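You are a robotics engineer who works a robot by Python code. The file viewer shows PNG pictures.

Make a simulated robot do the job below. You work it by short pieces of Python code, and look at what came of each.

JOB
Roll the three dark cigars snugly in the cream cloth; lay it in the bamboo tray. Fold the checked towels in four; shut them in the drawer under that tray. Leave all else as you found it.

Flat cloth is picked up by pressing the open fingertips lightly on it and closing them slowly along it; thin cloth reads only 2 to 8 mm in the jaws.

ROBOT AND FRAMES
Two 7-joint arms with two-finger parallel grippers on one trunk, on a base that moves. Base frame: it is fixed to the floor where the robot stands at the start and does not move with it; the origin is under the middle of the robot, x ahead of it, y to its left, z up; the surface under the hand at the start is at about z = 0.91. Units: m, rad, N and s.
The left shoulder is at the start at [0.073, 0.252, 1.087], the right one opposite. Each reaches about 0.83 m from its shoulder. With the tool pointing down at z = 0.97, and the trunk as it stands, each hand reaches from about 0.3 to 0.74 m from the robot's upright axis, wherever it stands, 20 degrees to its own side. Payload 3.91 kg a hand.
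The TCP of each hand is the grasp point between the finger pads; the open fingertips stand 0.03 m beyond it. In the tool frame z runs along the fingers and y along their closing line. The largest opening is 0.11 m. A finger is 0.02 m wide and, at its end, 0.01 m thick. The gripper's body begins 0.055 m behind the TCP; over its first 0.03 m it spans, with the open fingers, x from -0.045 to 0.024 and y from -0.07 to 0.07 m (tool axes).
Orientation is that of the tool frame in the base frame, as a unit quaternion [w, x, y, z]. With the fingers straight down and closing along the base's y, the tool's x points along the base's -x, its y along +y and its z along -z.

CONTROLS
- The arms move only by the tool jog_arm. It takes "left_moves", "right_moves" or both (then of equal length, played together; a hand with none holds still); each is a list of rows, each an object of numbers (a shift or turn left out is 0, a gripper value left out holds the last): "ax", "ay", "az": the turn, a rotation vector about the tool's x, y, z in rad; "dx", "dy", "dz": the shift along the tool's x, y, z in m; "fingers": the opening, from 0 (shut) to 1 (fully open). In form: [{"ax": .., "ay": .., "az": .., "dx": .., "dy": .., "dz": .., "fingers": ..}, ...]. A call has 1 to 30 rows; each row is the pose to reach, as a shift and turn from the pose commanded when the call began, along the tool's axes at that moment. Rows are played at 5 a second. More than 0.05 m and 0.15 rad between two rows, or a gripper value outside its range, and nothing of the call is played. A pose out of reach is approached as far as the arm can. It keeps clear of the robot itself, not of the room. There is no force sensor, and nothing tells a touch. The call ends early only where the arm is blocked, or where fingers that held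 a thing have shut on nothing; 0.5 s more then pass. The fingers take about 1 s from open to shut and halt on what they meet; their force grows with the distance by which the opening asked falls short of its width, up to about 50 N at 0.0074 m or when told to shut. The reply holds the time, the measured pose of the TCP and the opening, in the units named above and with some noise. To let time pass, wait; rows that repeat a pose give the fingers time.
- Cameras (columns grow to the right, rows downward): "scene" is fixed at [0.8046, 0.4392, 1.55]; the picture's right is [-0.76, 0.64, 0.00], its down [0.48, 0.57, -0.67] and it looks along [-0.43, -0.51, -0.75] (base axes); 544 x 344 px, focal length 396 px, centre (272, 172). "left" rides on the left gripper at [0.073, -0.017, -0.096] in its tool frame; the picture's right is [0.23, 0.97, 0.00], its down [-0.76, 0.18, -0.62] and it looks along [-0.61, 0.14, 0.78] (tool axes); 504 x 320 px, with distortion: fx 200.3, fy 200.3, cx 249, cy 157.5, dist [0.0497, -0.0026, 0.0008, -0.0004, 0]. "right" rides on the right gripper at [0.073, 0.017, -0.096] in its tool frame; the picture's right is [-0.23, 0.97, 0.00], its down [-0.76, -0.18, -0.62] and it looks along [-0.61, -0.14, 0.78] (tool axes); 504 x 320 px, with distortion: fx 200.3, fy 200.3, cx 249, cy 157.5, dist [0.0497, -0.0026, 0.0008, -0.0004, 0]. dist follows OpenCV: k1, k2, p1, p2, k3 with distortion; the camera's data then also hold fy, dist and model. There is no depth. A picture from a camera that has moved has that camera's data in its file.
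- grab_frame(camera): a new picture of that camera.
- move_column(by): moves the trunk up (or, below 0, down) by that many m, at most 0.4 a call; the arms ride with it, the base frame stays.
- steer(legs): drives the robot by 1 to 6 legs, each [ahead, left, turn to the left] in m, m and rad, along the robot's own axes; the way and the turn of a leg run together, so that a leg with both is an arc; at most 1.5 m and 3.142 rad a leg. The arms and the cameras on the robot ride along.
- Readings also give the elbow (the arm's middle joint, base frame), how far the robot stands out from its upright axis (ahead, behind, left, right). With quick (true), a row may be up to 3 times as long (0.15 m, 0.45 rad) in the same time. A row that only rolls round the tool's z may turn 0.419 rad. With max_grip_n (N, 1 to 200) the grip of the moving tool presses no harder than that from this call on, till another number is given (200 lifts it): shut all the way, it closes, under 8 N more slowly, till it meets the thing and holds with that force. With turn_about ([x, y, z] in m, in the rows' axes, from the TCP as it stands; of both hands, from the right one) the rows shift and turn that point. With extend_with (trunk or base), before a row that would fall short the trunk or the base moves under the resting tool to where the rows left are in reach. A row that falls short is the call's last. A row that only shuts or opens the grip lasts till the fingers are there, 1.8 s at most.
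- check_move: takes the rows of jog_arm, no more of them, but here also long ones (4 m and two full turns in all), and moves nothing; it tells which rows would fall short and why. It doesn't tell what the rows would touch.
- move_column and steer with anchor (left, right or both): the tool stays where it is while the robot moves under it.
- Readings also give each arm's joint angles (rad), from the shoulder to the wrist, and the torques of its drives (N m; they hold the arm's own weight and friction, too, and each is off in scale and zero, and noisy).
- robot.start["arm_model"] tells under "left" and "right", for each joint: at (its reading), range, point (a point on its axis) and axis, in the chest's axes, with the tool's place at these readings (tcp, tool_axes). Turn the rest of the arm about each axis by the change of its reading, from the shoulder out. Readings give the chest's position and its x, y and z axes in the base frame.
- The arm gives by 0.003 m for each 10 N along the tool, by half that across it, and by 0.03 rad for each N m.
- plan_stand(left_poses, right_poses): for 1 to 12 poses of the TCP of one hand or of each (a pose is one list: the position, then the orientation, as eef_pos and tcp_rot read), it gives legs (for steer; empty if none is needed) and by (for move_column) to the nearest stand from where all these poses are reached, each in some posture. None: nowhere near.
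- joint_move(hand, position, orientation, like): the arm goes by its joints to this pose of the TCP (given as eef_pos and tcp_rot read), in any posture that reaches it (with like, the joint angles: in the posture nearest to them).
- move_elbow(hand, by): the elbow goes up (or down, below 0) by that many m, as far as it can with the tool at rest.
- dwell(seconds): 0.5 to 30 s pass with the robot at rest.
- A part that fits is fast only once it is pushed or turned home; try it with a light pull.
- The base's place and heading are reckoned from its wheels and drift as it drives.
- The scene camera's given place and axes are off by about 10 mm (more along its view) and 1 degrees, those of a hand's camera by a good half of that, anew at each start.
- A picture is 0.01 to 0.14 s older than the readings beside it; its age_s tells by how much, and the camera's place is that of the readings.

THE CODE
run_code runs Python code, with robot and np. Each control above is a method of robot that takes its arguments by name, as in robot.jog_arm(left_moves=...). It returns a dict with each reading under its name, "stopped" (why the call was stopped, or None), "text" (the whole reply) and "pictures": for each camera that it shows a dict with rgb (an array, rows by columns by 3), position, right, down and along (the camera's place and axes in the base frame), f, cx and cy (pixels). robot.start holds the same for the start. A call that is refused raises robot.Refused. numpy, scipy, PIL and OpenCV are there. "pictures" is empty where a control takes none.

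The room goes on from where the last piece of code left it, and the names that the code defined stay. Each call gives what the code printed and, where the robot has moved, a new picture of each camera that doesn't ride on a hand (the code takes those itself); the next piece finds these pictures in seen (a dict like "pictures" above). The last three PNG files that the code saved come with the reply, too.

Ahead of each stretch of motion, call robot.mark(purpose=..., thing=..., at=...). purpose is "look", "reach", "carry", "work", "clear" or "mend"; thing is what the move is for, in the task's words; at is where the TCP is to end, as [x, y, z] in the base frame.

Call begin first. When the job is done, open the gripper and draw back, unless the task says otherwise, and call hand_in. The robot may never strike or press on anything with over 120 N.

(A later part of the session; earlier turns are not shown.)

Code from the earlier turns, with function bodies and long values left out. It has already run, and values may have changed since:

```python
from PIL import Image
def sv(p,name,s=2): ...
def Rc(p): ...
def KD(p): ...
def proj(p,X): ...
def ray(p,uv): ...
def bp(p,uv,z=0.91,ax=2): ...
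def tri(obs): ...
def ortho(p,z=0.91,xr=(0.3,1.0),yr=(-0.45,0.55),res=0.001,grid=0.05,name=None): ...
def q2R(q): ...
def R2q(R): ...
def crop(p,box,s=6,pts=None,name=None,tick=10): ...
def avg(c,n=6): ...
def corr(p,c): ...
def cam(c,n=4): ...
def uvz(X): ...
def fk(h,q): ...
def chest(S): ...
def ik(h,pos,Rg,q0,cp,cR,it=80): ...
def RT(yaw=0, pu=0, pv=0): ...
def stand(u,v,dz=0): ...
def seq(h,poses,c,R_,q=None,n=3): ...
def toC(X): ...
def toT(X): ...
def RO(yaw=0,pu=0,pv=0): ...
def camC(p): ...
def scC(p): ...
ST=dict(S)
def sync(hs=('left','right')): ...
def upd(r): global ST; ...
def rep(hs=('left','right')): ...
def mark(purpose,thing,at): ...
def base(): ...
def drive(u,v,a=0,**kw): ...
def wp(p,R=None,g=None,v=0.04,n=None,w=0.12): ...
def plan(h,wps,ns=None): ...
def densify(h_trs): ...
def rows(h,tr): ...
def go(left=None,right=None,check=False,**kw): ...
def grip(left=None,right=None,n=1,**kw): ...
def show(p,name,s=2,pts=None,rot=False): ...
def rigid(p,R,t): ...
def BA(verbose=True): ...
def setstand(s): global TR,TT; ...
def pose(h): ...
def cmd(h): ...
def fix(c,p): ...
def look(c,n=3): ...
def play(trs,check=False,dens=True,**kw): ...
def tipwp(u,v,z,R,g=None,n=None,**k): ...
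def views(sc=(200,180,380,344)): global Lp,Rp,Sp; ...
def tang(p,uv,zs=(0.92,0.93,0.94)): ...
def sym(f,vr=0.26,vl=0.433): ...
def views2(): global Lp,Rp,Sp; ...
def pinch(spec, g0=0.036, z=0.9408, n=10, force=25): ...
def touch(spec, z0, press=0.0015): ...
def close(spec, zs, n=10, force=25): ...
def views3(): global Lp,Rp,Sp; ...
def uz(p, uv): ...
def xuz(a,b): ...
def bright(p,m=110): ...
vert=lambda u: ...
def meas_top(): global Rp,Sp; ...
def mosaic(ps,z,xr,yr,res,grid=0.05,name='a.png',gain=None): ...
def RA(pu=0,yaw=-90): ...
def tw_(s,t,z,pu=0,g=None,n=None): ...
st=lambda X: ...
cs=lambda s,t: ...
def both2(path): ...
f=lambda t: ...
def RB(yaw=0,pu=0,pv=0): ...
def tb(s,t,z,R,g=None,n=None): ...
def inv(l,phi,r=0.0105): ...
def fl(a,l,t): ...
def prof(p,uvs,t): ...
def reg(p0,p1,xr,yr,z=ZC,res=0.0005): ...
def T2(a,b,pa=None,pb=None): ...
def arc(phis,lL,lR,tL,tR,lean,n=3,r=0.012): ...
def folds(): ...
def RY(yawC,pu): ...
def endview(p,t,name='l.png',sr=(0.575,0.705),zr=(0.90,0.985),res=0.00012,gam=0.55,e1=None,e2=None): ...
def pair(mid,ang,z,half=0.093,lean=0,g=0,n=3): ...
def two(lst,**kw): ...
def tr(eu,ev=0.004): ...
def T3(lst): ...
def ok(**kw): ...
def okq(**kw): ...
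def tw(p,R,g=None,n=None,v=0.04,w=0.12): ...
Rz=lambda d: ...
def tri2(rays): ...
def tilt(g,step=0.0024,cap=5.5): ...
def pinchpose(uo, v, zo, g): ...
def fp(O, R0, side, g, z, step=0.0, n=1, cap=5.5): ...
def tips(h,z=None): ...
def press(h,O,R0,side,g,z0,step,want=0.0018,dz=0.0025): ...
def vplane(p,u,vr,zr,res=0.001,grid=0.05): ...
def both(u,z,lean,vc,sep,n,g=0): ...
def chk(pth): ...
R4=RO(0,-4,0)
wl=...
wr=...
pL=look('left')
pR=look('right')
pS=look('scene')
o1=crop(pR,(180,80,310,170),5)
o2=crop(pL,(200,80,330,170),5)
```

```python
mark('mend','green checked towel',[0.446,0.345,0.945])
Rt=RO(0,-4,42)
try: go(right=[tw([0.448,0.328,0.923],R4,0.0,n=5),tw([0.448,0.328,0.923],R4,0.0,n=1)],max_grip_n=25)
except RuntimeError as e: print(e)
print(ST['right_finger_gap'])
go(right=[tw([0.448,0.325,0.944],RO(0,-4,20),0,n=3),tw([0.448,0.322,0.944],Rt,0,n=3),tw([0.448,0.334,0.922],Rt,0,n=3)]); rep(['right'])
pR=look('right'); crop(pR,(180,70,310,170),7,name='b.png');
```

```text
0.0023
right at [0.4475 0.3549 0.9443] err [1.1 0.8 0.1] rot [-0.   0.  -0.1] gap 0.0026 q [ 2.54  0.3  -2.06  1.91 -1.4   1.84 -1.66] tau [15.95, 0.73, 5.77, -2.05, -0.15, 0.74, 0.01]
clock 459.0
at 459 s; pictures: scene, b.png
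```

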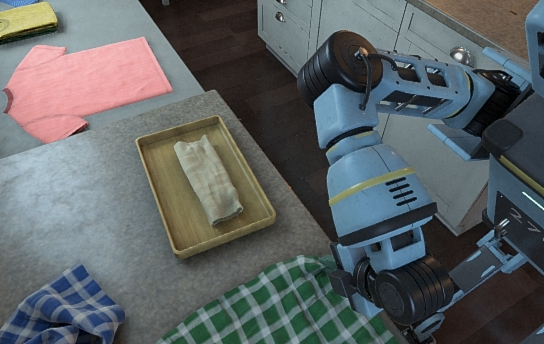

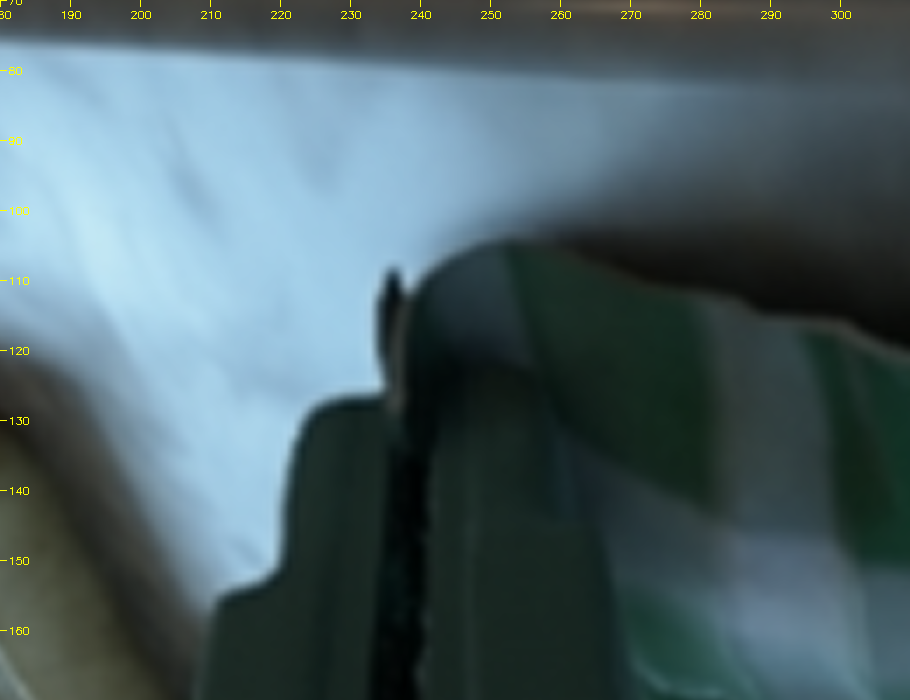

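```python
w=[tw([0.448,0.338,0.9185],RO(0,-4,26),0,n=3),tw([0.448,0.340,0.915],RO(0,-4,10),0,n=2),fp((0.448,0.340),R4,-1,0.0,0.9115,n=2)]
go(right=w); rep(['right'])
pR=look('right'); o1=crop(pR,(180,80,310,170),5)
w=[fp((0.448,0.340-g*1.15),R4,-1,g,0.9115,0.0008) for g in (0.006,0.013,0.02,0.027,0.034)]
go(right=w); rep(['right'])
pR=look('right'); o2=crop(pR,(180,80,310,170),5); Image.fromarray(np.concatenate([o1,o2],1)).save('b.png')
```

```text
right at [0.4474 0.3414 0.9451] err [1.5 1.4 3. ] rot [-0.1 -0.  -0.2] gap 0.0026 q [ 2.48  0.79 -1.85  2.1  -1.42  1.41 -1.88] tau [12.44, -0.76, 5.47, -1.57, -0.17, -0.02, 0.08]
clock 461.0
right at [0.4472 0.3178 0.9435] err [1.3 0.4 0.9] rot [ 0.4  0.1 -0.2] gap 0.0345 q [ 2.49  0.87 -1.88  2.11 -1.42  1.4  -1.95] tau [13.12, -1.9, 6.27, -1.75, -0.06, 0.25, 0.01]
clock 462.4
at 462 s; pictures: scene, b.png
```

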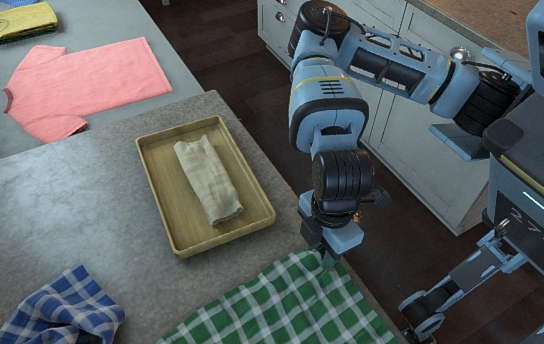

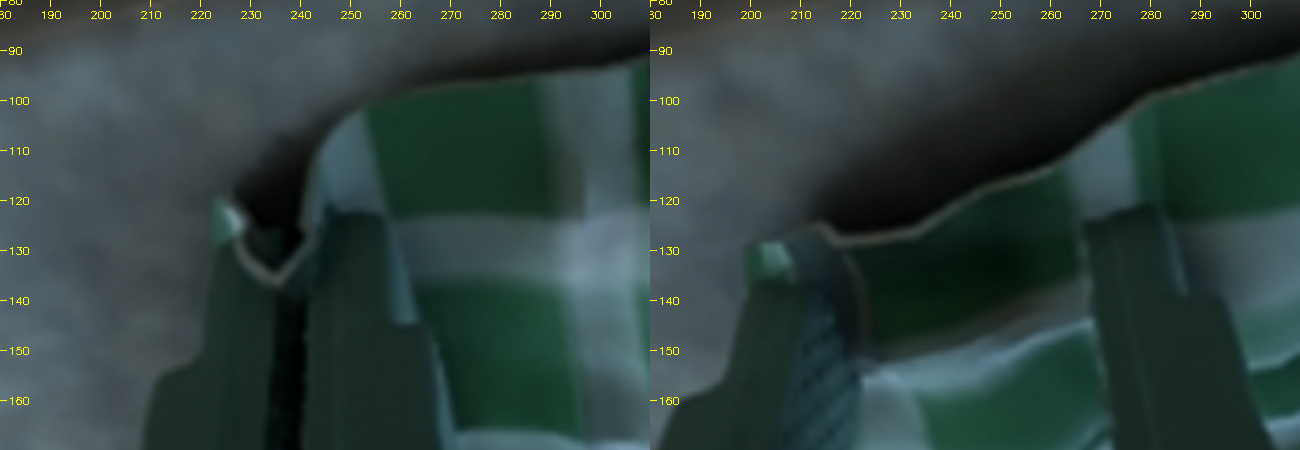

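```python
mark('reach','green checked towel',[0.52,0.52,1.10])
go(left=[tw([0.448,0.724,0.95],R4,0.036,n=2),tw([0.49,0.715,1.07],RO(0,0,0),0.04,n=4)],right=[tw([0.448,0.318,0.95],R4,0.036,n=2),tw([0.49,0.325,1.07],RO(0,0,0),0.04,n=4)])
pL=look('left'); pR=look('right'); pS=look('scene'); show(pL,'l.png',2); show(pR,'r.png',2); mosaic([pL,pR,pS],0.915,(0.38,0.85),(0.22,0.82),0.001,0.05,'a.png')
```

```text
at 465 s; pictures: scene, l.png, r.png, a.png
```

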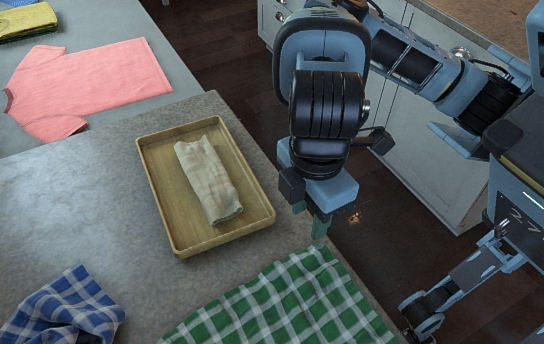

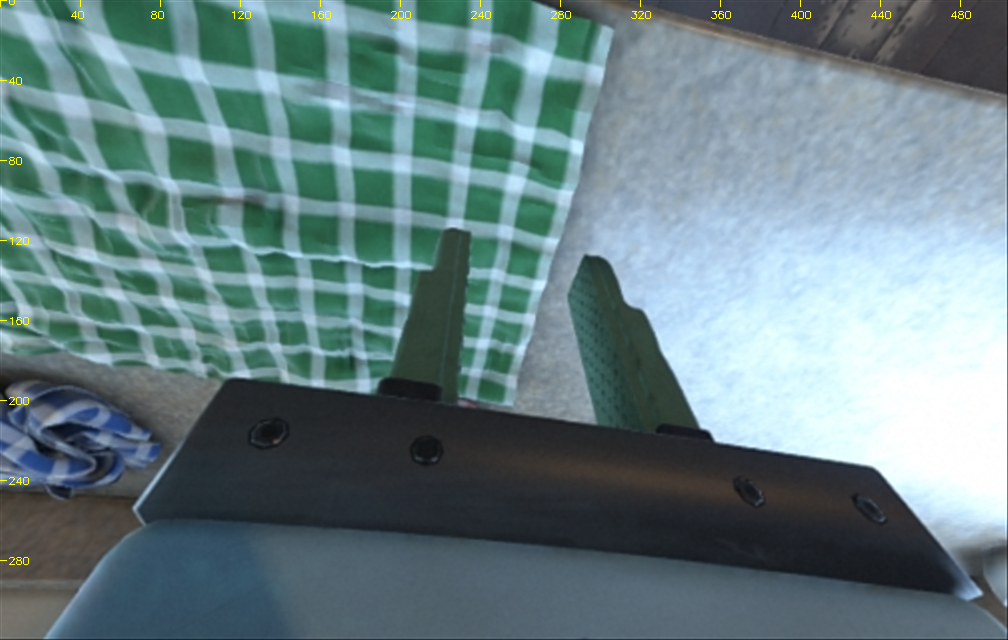

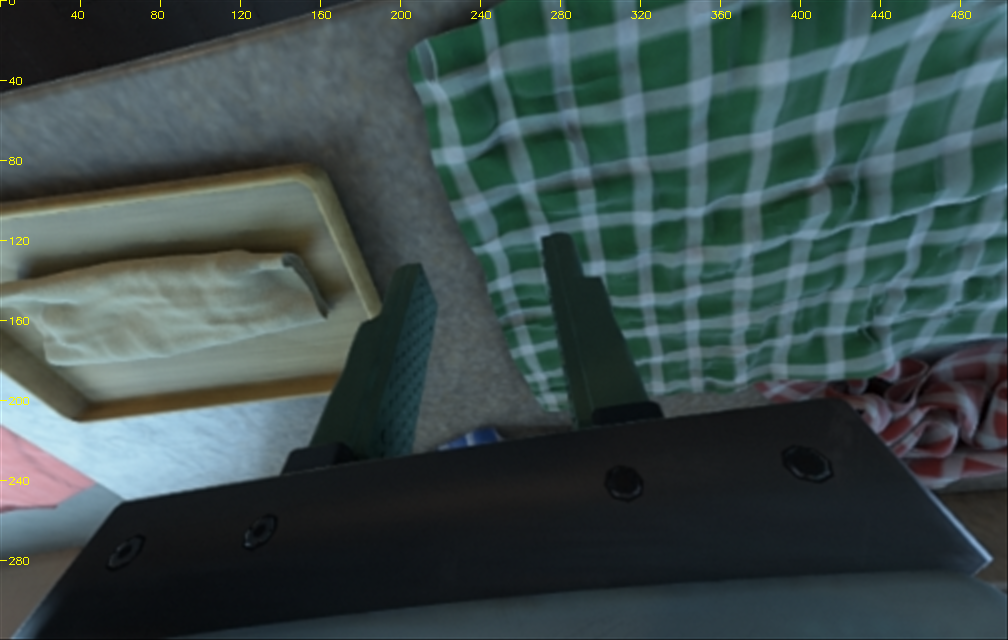

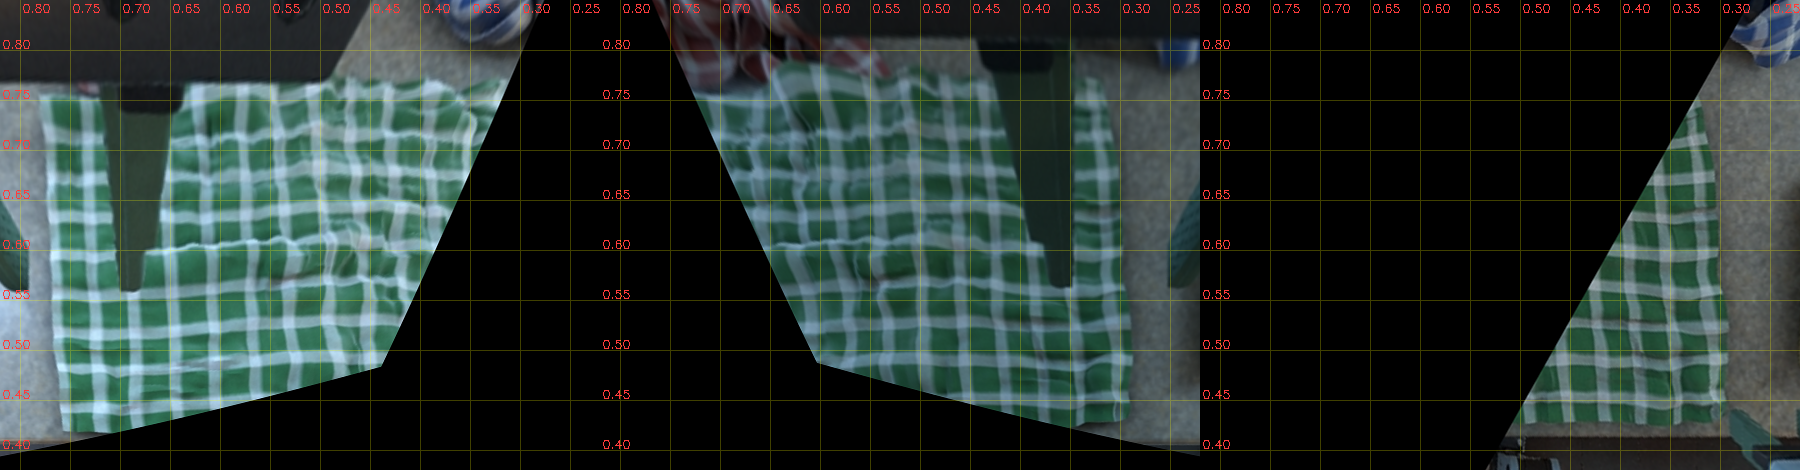

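```python
NL=bp(pL,[[306,14]],0.915)[0]; NR=bp(pR,[[205.5,24]],0.916)[0]; print(NL,NR)
print(bp(pL,[[257,202]],0.915),bp(pR,[[273,205]],0.915))
for ln in (-20,-24,-28):
    RF=Rz(3)@RO(0,ln,0)
    print(ln,okq(left=[fp((0.75,0.768),RF,1,0.036,0.96,n=5),fp((0.75,0.768),RF,1,0.036,0.906,n=2)],right=[fp((0.765,0.33),RF,-1,0.036,0.96,n=5),fp((0.765,0.33),RF,-1,0.036,0.906,n=2)]))
```

```text
[0.4194 0.7563 0.915 ] [0.4311 0.2961 0.916 ]
[[0.7521 0.7825 0.915 ]] [[0.7684 0.321  0.915 ]]
-20 OK
-24 OK
-28 OK
at 465 s; pictures: scene
```

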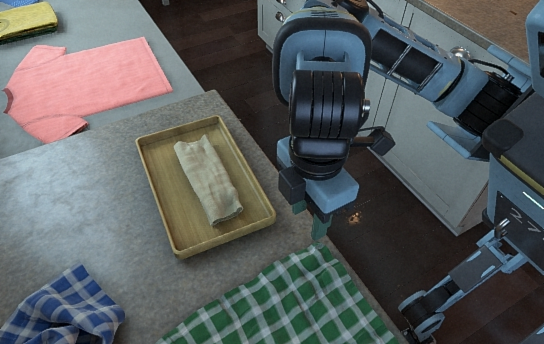

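```python
RF=Rz(3)@RO(0,-20,0)
mark('reach','green checked towel',[0.745,0.55,0.945])
wl=[tw([0.66,0.74,1.02],Rz(2)@RO(0,-12,0),0.038,n=5),fp((0.742,0.768),RF,1,0.036,0.945,n=4)]
wr=[tw([0.67,0.34,1.02],Rz(2)@RO(0,-12,0),0.038,n=5),fp((0.756,0.332),RF,-1,0.036,0.945,n=4)]
go(left=wl,right=wr); rep()
pL=look('left'); pR=look('right')
o1=crop(pR,(160,50,340,190),4,pts=proj(pR,tips('right',0.914))); o2=crop(pL,(170,50,350,190),4,pts=proj(pL,tips('left',0.914))); Image.fromarray(np.concatenate([o1,o2],1)).save('b.png')
Image.fromarray(np.concatenate([ortho(pL,0.915,(0.68,0.84),(0.66,0.84),0.0003,0.02),ortho(pR,0.915,(0.68,0.84),(0.26,0.44),0.0003,0.02)],1)).save('a.png')
```

```text
left at [0.7323 0.7492 0.9771] err [-0.4 -0.3  0.5] rot [ 0.1  0.  -0.2] gap 0.0368 q [ 2.29  0.38 -1.75  0.92  1.57 -1.3   0.6 ] tau [22.5, -0.81, 5.92, -0.89, -0.34, 0.43, 0.03]
right at [0.7455 0.3492 0.9769] err [ 0.7 -0.3  0.3] rot [ 0.2 -0.4  0. ] gap 0.0374 q [ 2.3   0.24 -1.8   0.76 -1.46  1.26 -2.68] tau [23.62, 0.3, 5.16, -1.94, -0.2, -0.1, 0.03]
clock 467.0
at 467 s; pictures: scene, b.png, a.png
```

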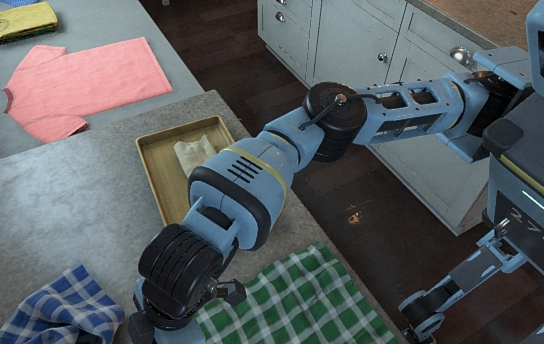

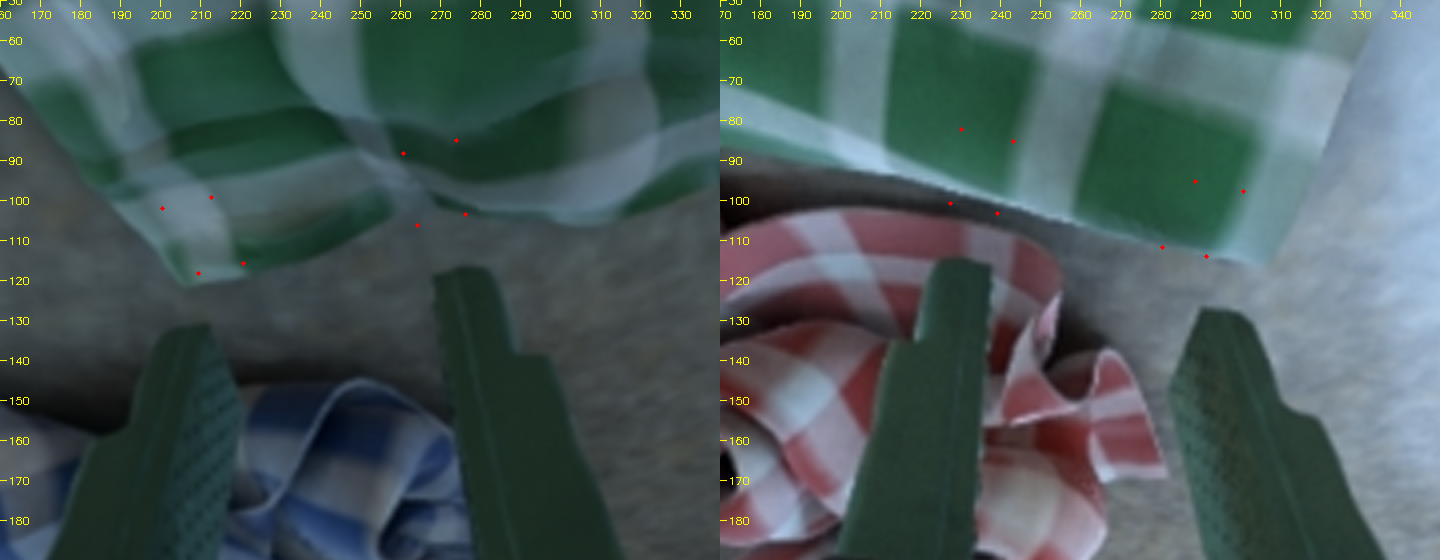

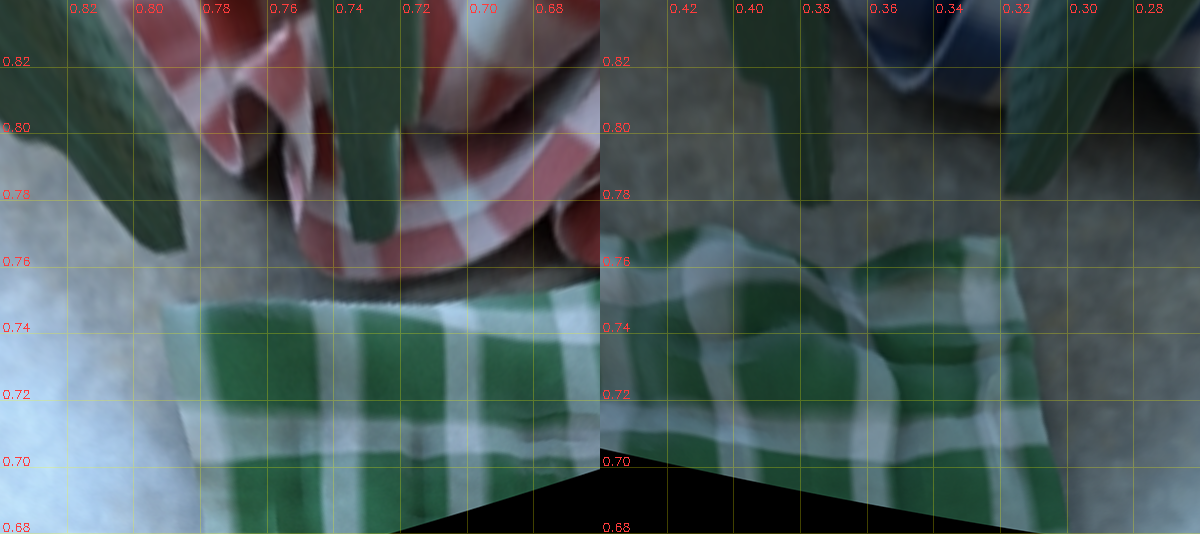

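```python
pL=look('left',8)
o=crop(pL,(250,70,340,135),10); o=np.clip((o.astype(float)-30)*1.5,0,255).astype(np.uint8); Image.fromarray(o).save('a.png')
show(pL,'l.png',2)
```

```text
at 467 s; pictures: a.png, l.png
```

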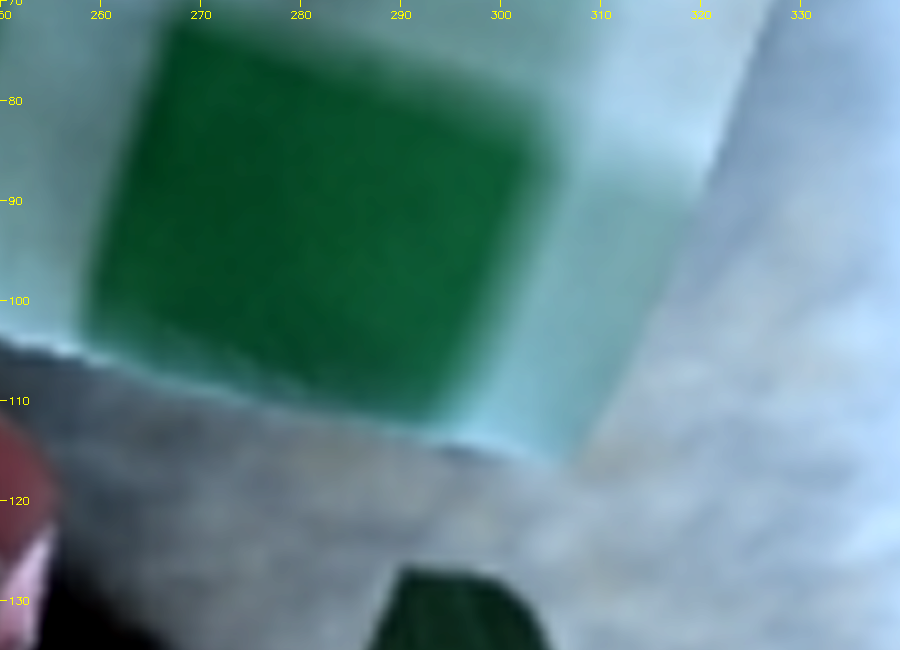

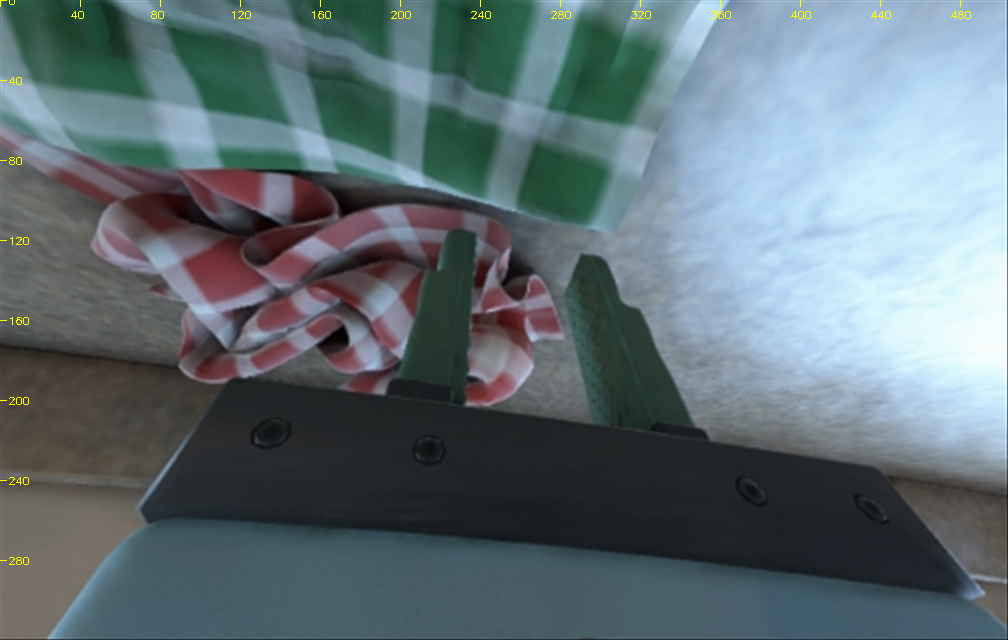

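```python
mark('work','green checked towel',[0.67,0.75,0.94])
OR=np.array([0.756,0.331])
wl=[fp((0.708,0.768),RF,1,0.036,0.93,n=2),fp((0.702,0.767),RF,1,0.036,0.9095,n=2),fp((0.672,0.765),RF,1,0.036,0.9095,n=4),fp((0.682,0.766),RF,1,0.036,0.938,n=2)]
wr=[fp(OR,RF,-1,0.036,0.936,n=2),fp(OR,RF,-1,0.036,0.926,n=2),fp(OR,RF,-1,0.036,0.916,n=4),fp(OR,RF,-1,0.036,0.9135,n=2)]
go(left=wl,right=wr); rep()
pL=look('left'); pR=look('right')
o1=crop(pR,(160,50,340,190),4); o2=crop(pL,(170,50,350,190),4); Image.fromarray(np.concatenate([o1,o2],1)).save('b.png')
Image.fromarray(np.concatenate([ortho(pL,0.915,(0.64,0.80),(0.66,0.84),0.0003,0.02),ortho(pR,0.915,(0.68,0.84),(0.26,0.44),0.0003,0.02)],1)).save('a.png')
```

```text
left at [0.6716 0.747  0.9692] err [-1.1 -0.4 -0.4] rot [ 0.2 -0.2 -0.1] gap 0.0357 q [ 2.35  0.57 -1.79  1.34  1.52 -1.29  0.84] tau [20.03, -1.46, 8.09, -1.73, -0.36, 0.37, -0.06]
right at [0.7458 0.3486 0.9462] err [1.  0.2 1.1] rot [-0.2 -0.3 -0.1] gap 0.0365 q [ 2.26  0.25 -1.81  0.78 -1.49  1.22 -2.66] tau [20.67, -0.03, 3.39, -1.37, -0.05, 0.25, 0.01]
clock 469.7
at 470 s; pictures: scene, b.png, a.png
```

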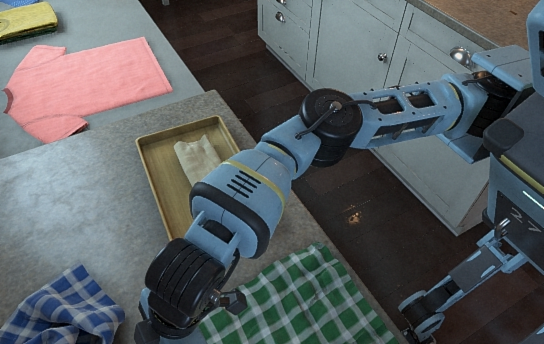

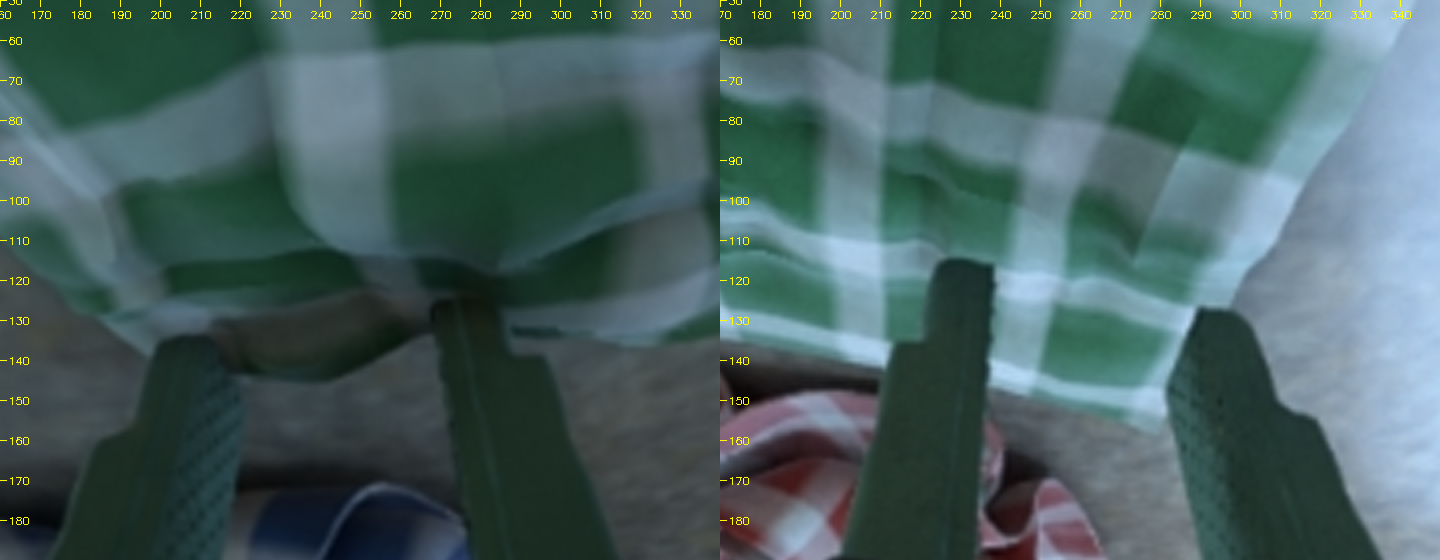

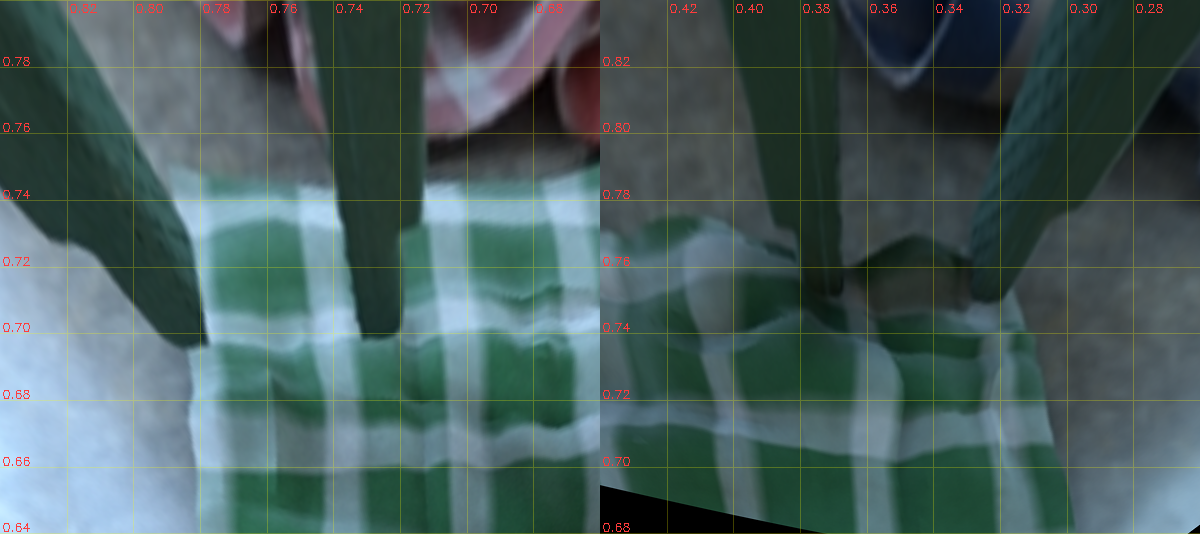

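```python
OL=np.array([0.736,0.771])
mark('reach','green checked towel',[0.727,0.752,0.94])
go(left=[fp((0.725,0.770),RF,1,0.036,0.94,0.0006,n=2),fp(OL,RF,1,0.036,0.922,0.0006,n=2),fp(OL,RF,1,0.036,0.911,0.0006,n=1)])
zl=press('left',OL,RF,1,0.036,0.9075,0.0006); zr=0.9126
pL=look('left'); o1=crop(pL,(170,50,350,190),4)
dF=RF[:2,1]
mark('work','green checked towel',[0.727,0.752,0.94])
gs=[0.031,0.026,0.021,0.016]
go(left=[fp(OL-dF*(0.036-g)*0.5,RF,1,g,zl,0.0006) for g in gs],right=[fp(OR+dF*(0.036-g)*0.5,RF,-1,g,zr,0.0003) for g in gs],max_grip_n=25); rep()
pL=look('left'); pR=look('right')
o2=crop(pL,(170,50,350,190),4); o3=crop(pR,(160,50,340,190),4); Image.fromarray(np.concatenate([o1,o2,o3],1)).save('b.png')
```

```text
left z 0.9075 give 0.9
left z 0.9050 give 3.3
left at [0.7257 0.7531 0.9404] err [-1.  -0.1  1.9] rot [ 0.1  0.  -0.1] gap 0.0159 q [ 2.25  0.43 -1.78  1.    1.57 -1.22  0.64] tau [19.44, -1.79, 5.94, -0.97, -0.08, 0.31, -0.02]
right at [0.7456 0.3482 0.9461] err [0.8 0.  1.7] rot [-0.1  0.1 -0.1] gap 0.0159 q [ 2.26  0.26 -1.8   0.77 -1.48  1.22 -2.66] tau [20.75, 0.34, 4.19, -1.01, 0.13, 0.33, 0.0]
clock 473.6
at 474 s; pictures: scene
```

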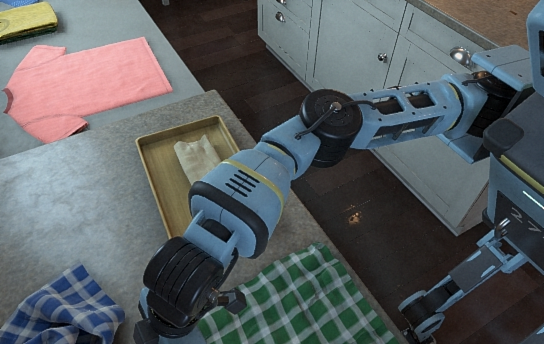

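```python
Image.fromarray(np.concatenate([o3,o2],1)).save('c.png'); Image.fromarray(o1).save('a.png')
```

```text
at 474 s; pictures: c.png, a.png
```

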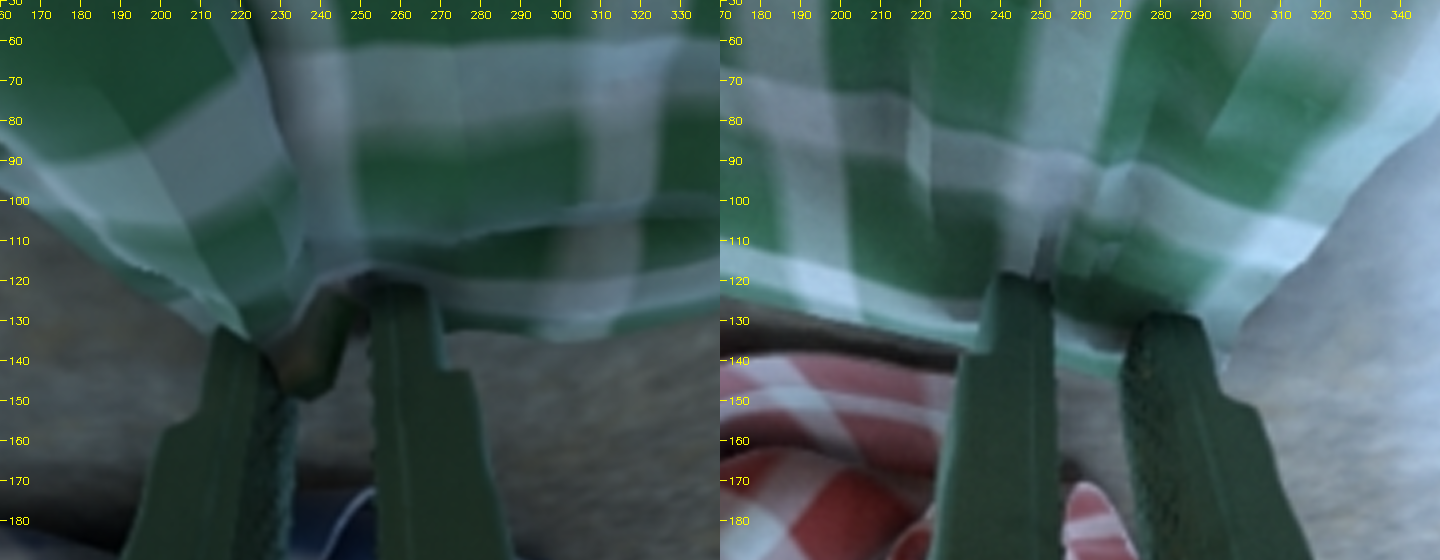

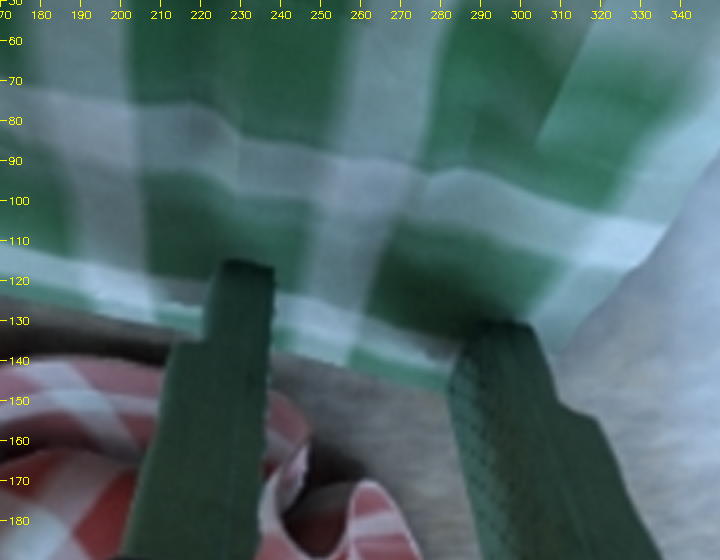

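```python
mark('mend','green checked towel',[0.727,0.752,0.94])
go(left=[fp(OL-dF*(0.036-g)*0.5,RF,1,g,zl,0.0006) for g in [0.023,0.03,0.037]]+[fp(OL,RF,1,0.037,zl-0.001,-0.0003)])
pL=look('left'); o1=crop(pL,(170,50,350,190),4); rep(['left'])
go(left=[fp(OL-dF*(0.037-g)*0.5,RF,1,g,zl-0.001,-0.0003) for g in [0.032,0.027,0.022]],max_grip_n=25); rep(['left'])
pL=look('left'); o2=crop(pL,(170,50,350,190),4); Image.fromarray(np.concatenate([o1,o2],1)).save('c.png')
```

```text
left at [0.7254 0.7511 0.9403] err [-1.3 -0.7  3. ] rot [-0.  -0.2  0. ] gap 0.0371 q [ 2.26  0.42 -1.79  1.    1.55 -1.23  0.66] tau [19.38, -1.33, 5.23, -0.79, -0.12, 0.28, 0.05]
clock 474.8
left at [0.7254 0.751  0.9403] err [-1.4 -0.7  3. ] rot [-0.1 -0.2  0.1] gap 0.0223 q [ 2.26  0.42 -1.79  1.    1.55 -1.23  0.66] tau [19.02, -0.73, 5.42, -1.17, -0.21, 0.14, 0.05]
clock 480.5
at 481 s; pictures: scene, c.png
```

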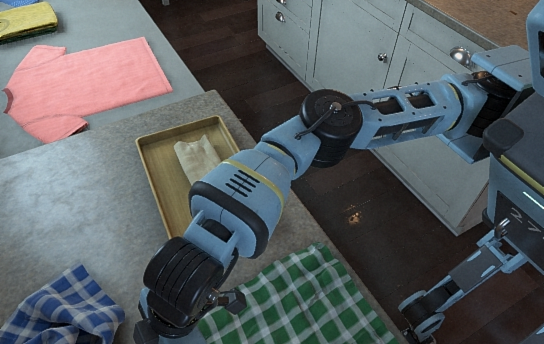

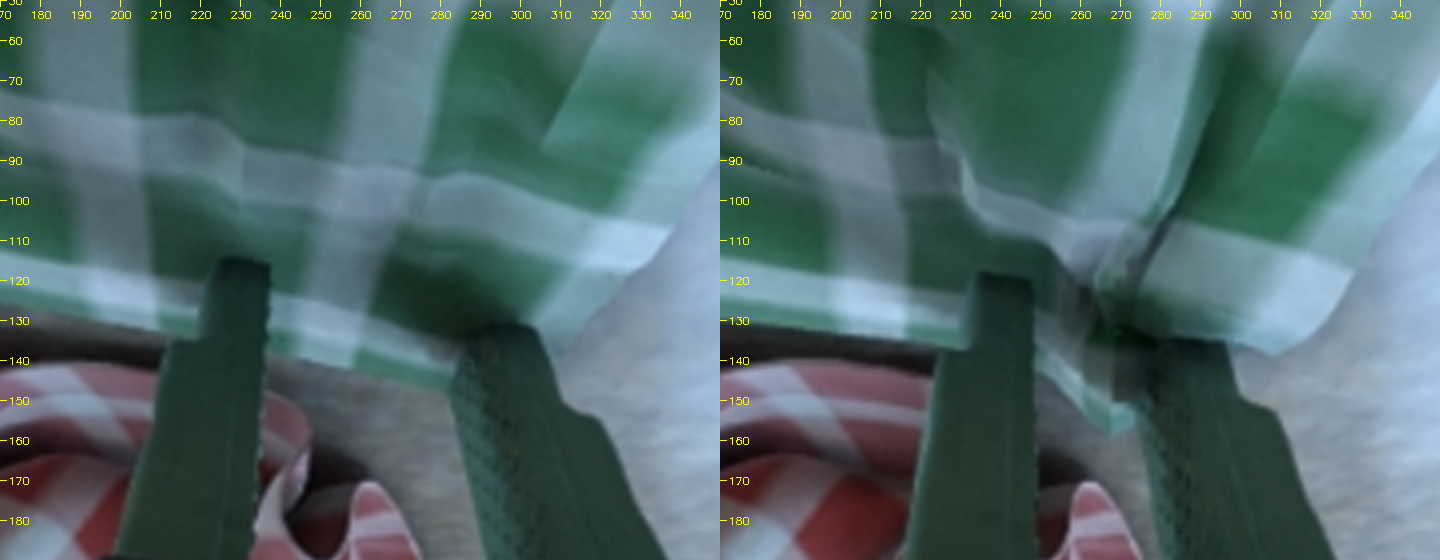

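```python
try: go(left=[fp(OL-dF*(0.037-g)*0.62,RF,1,g,zl-0.0005,-0.0003) for g in [0.016,0.010,0.005,0.0,0.0]],right=[fp(OR+dF*(0.036-g)*0.6,RF,-1,g,zr,0.0003) for g in [0.012,0.008,0.004,0.0,0.0]],max_grip_n=25)
except RuntimeError as e: print(e)
rep()
pL=look('left'); pR=look('right')
o2=crop(pL,(170,50,350,190),4); o3=crop(pR,(160,50,340,190),4); Image.fromarray(np.concatenate([o3,o2],1)).save('b.png')
```

```text
left at [0.7263 0.7464 0.9401] err [-0.7 -0.3  2.2] rot [ 0.  -0.2  0.2] gap 0.0023 q [ 2.26  0.4  -1.8   0.99  1.54 -1.24  0.67] tau [19.88, -1.25, 5.78, -1.17, 0.03, 0.13, -0.04]
right at [0.7459 0.3513 0.9464] err [1.3 0.1 1.9] rot [ 0.2 -0.2 -0.2] gap 0.0023 q [ 2.25  0.26 -1.79  0.78 -1.47  1.21 -2.66] tau [21.3, 0.11, 4.19, -1.2, -0.13, 0.03, 0.04]
clock 482.4
at 482 s; pictures: scene, b.png
```

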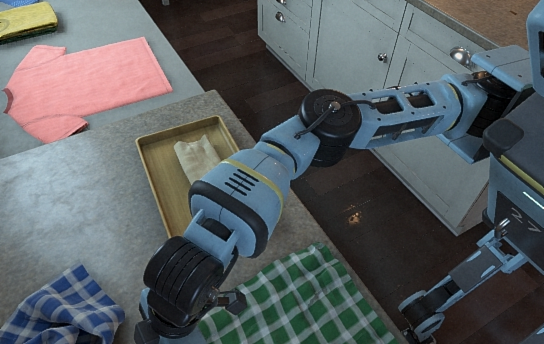

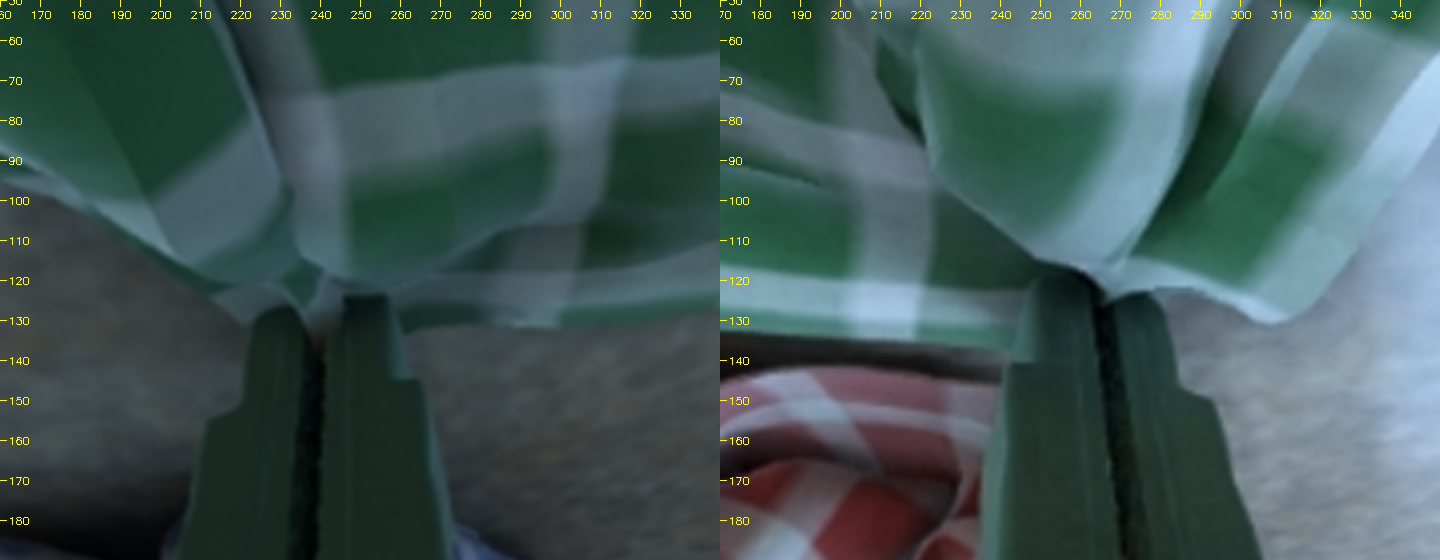

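```python
def tipof(h):
    p,R=cmd(h); return p+0.03*R[:,2]
TL,TRr=tipof('left'),tipof('right'); print(TL,TRr)
EL=np.array([0.419+0.05,0.7215+0.003]); ER=np.array([0.429+0.05,0.3265+0.003])
def arc(T0,E,prof,Rs):
    return [tw([*(T0[:2]+(E-T0[:2])*s),z],R,0,n=n) for (s,z,n),R in zip(prof,Rs)]
prof=[(0.06,0.955,2),(0.33,1.01,4),(0.62,1.02,4),(0.86,0.985,3),(1.0,0.955,3)]
Rs=[Rz(3)@RO(0,l,0) for l in (-22,-28,-28,-25,-22)]
wl=arc(TL,EL,prof,Rs); wr=arc(TRr,ER,prof,Rs)
s=okq(left=wl,right=wr); print(s)
if s=='OK':
    mark('work','green checked towel',[0.46,0.525,0.98])
    go(left=wl,right=wr); rep()
    pL=look('left'); pR=look('right'); pS=look('scene'); show(pL,'l.png',2); show(pR,'r.png',2); crop(pS,(180,200,400,344),5,name='s.png')
```

```text
[0.7372 0.7481 0.9097] [0.7549 0.3526 0.9163]
OK
left at [0.4572 0.7237 0.9826] err [-0.6 -0.2 -0.3] rot [-0.1  0.1 -0.1] gap 0.0023 q [ 2.52  0.87 -1.79  2.26  1.46 -1.42  1.45] tau [13.11, -1.98, 6.82, -1.69, -0.57, 0.05, 0.04]
right at [0.4694 0.3295 0.9818] err [ 1.7  0.6 -1. ] rot [ 0.   0.2 -0. ] gap 0.0023 q [ 2.62  0.87 -1.91  2.22 -1.64  1.31 -1.85] tau [13.5, -2.37, 6.18, -2.45, -0.26, 0.2, 0.01]
clock 486.1
at 486 s; pictures: scene, l.png, r.png, s.png
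```

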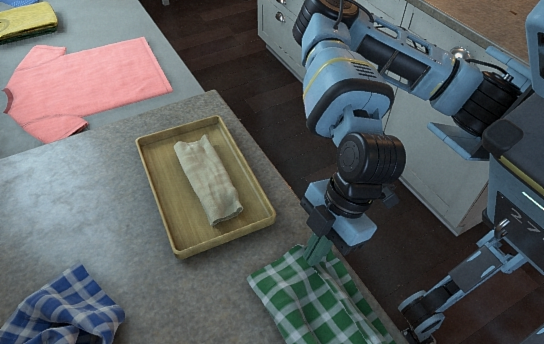

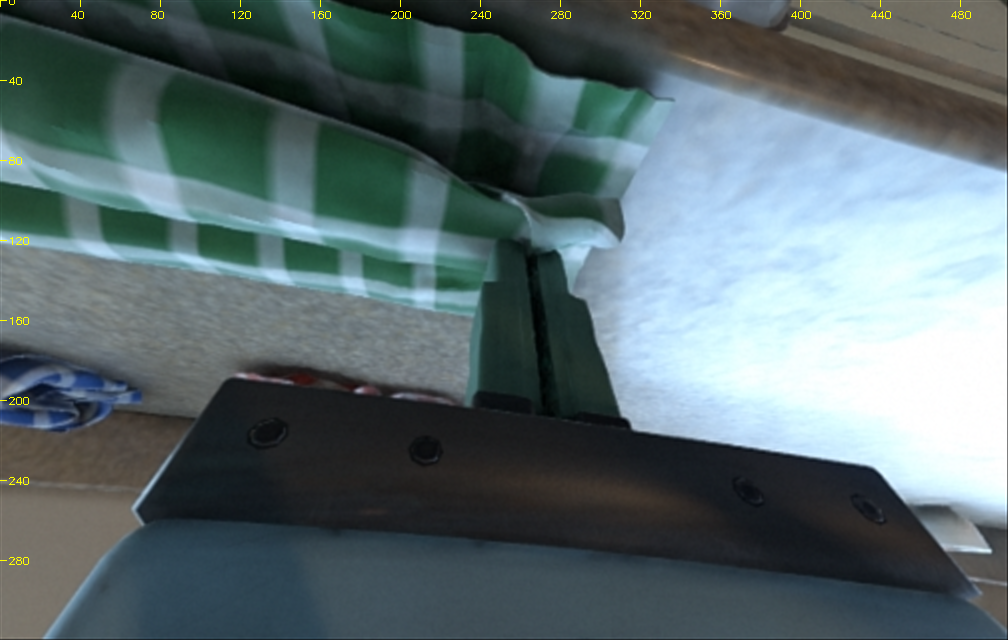

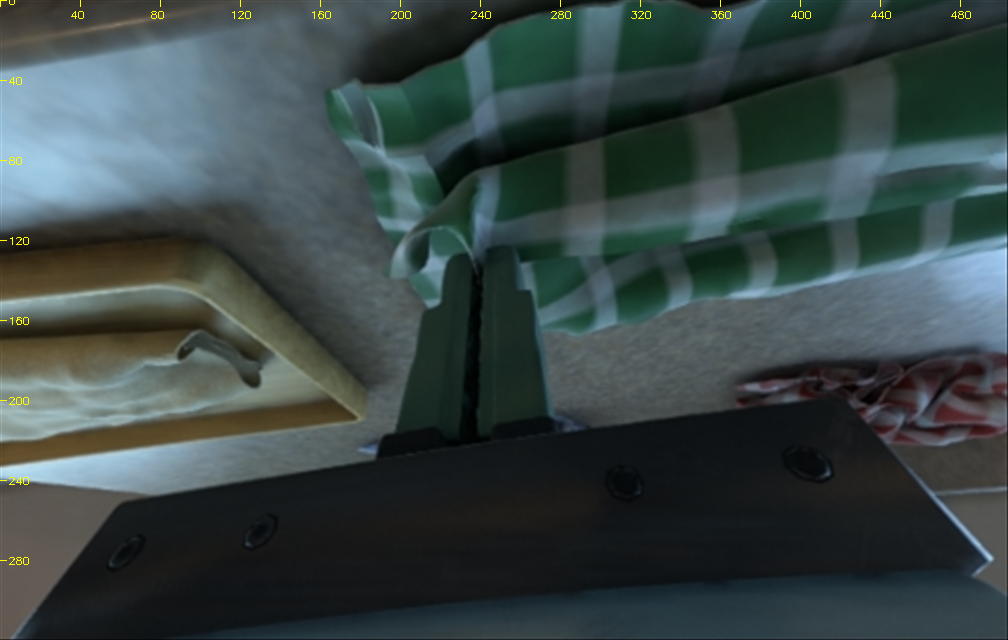

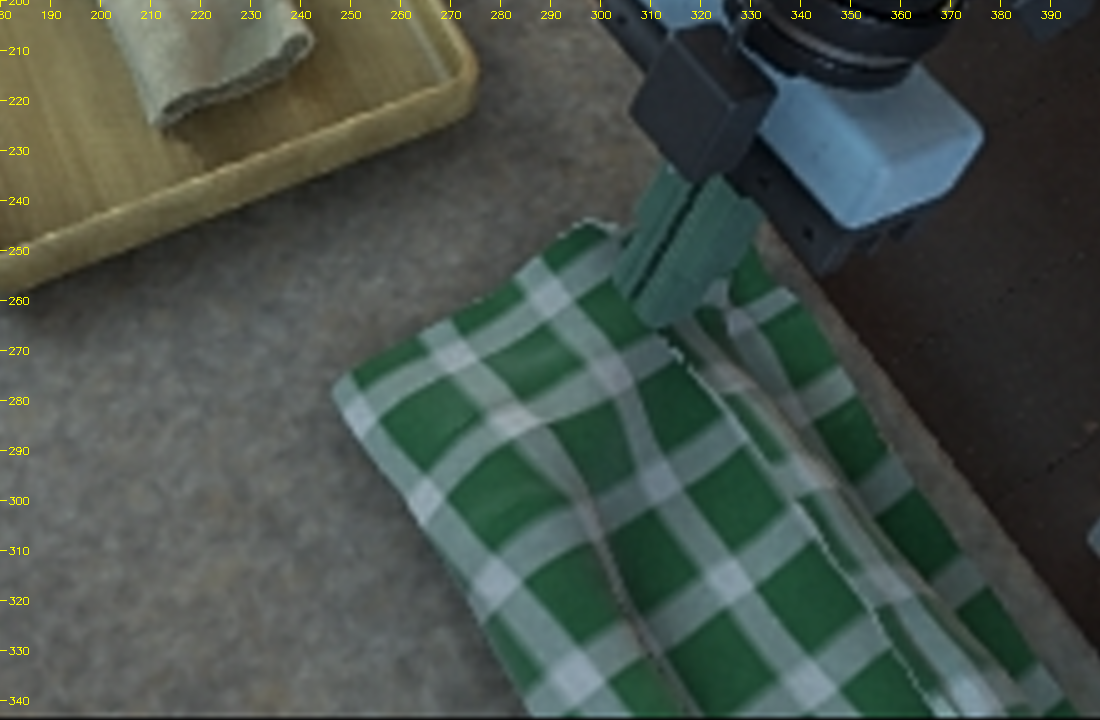

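```python
mosaic([pL,pR,pS],0.922,(0.38,0.68),(0.25,0.80),0.0009,0.02,'a.png')
print(bp(pS,[[246,279],[262,303],[285,340]],0.92).round(4))
print(bp(pL,[[235,157],[170,146],[60,128]],0.924).round(4),bp(pR,[[290,166],[370,150],[480,128]],0.924).round(4))
```

```text
[[0.586  0.2995 0.92  ]
 [0.5825 0.3497 0.92  ]
 [0.5798 0.4184 0.92  ]]
[[0.564  0.7208 0.924 ]
 [0.568  0.6453 0.924 ]
 [0.5749 0.5365 0.924 ]] [[0.599  0.3721 0.924 ]
 [0.5881 0.4646 0.924 ]
 [0.5752 0.5654 0.924 ]]
at 486 s; pictures: a.png
```

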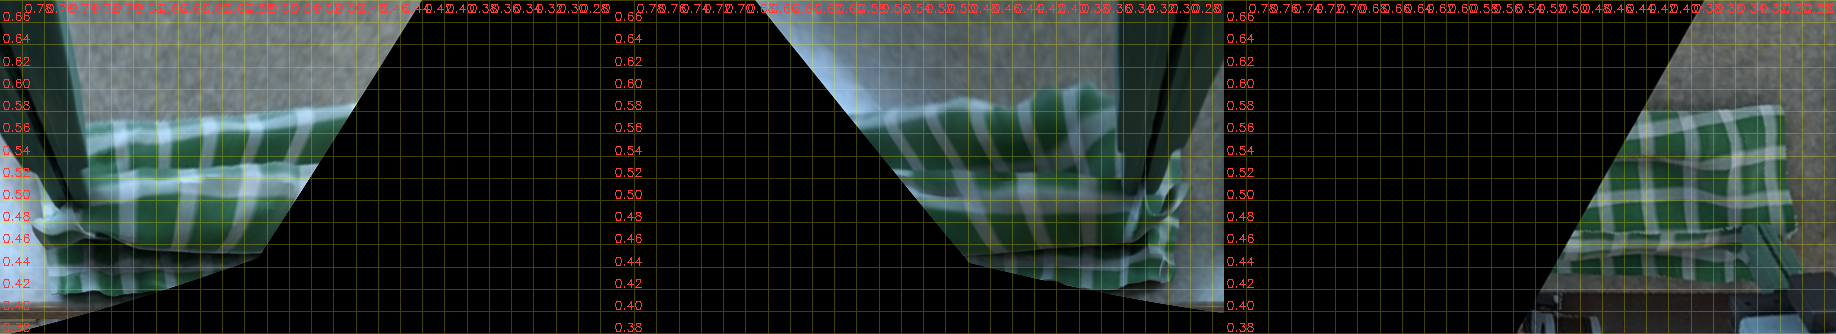

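```python
for ln in (-45,-40,-35,-30):
    Rs=[Rz(3)@RO(0,l,0) for l in (-26,-32,(ln-32)/2,ln)]
    P=[(0.515,1.01,3),(0.575,1.062,3),(0.545,1.005,3),(0.508,0.955,3)]
    wl=[tw([u-0.004,0.7245+(u-0.47)*0.06,z],R,0,n=n) for (u,z,n),R in zip(P,Rs)]
    wr=[tw([u,0.3295+(u-0.48)*0.06,z],R,0,n=n) for (u,z,n),R in zip(P,Rs)]
    s=okq(left=wl,right=wr); print(ln,s[:150])
    if s=='OK': break
if s=='OK':
    mark('mend','green checked towel',[0.485,0.525,0.975])
    go(left=wl,right=wr); rep()
    pL=look('left'); pR=look('right'); pS=look('scene'); show(pL,'l.png',2); crop(pS,(180,200,400,344),5,name='s.png')
    mosaic([pL,pS],0.922,(0.38,0.68),(0.25,0.80),0.0007,0.05,'a.png')
```

```text
-45 OK
left at [0.4823 0.7254 0.9763] err [-0.5 -0.2  0.1] rot [0.1 0.  0.1] gap 0.0023 q [ 2.48  0.88 -1.89  2.42  0.91 -1.42  1.68] tau [12.79, -2.79, 6.88, -1.61, -0.7, 0.02, -0.04]
right at [0.4881 0.3304 0.9753] err [ 1.3  0.4 -0.9] rot [-0.1  0.2 -0.3] gap 0.0023 q [ 2.51  0.93 -1.91  2.4  -2.22  1.3  -1.59] tau [12.47, -2.87, 7.25, -1.7, -0.6, 0.21, -0.02]
clock 489.2
at 489 s; pictures: scene, l.png, s.png, a.png
```

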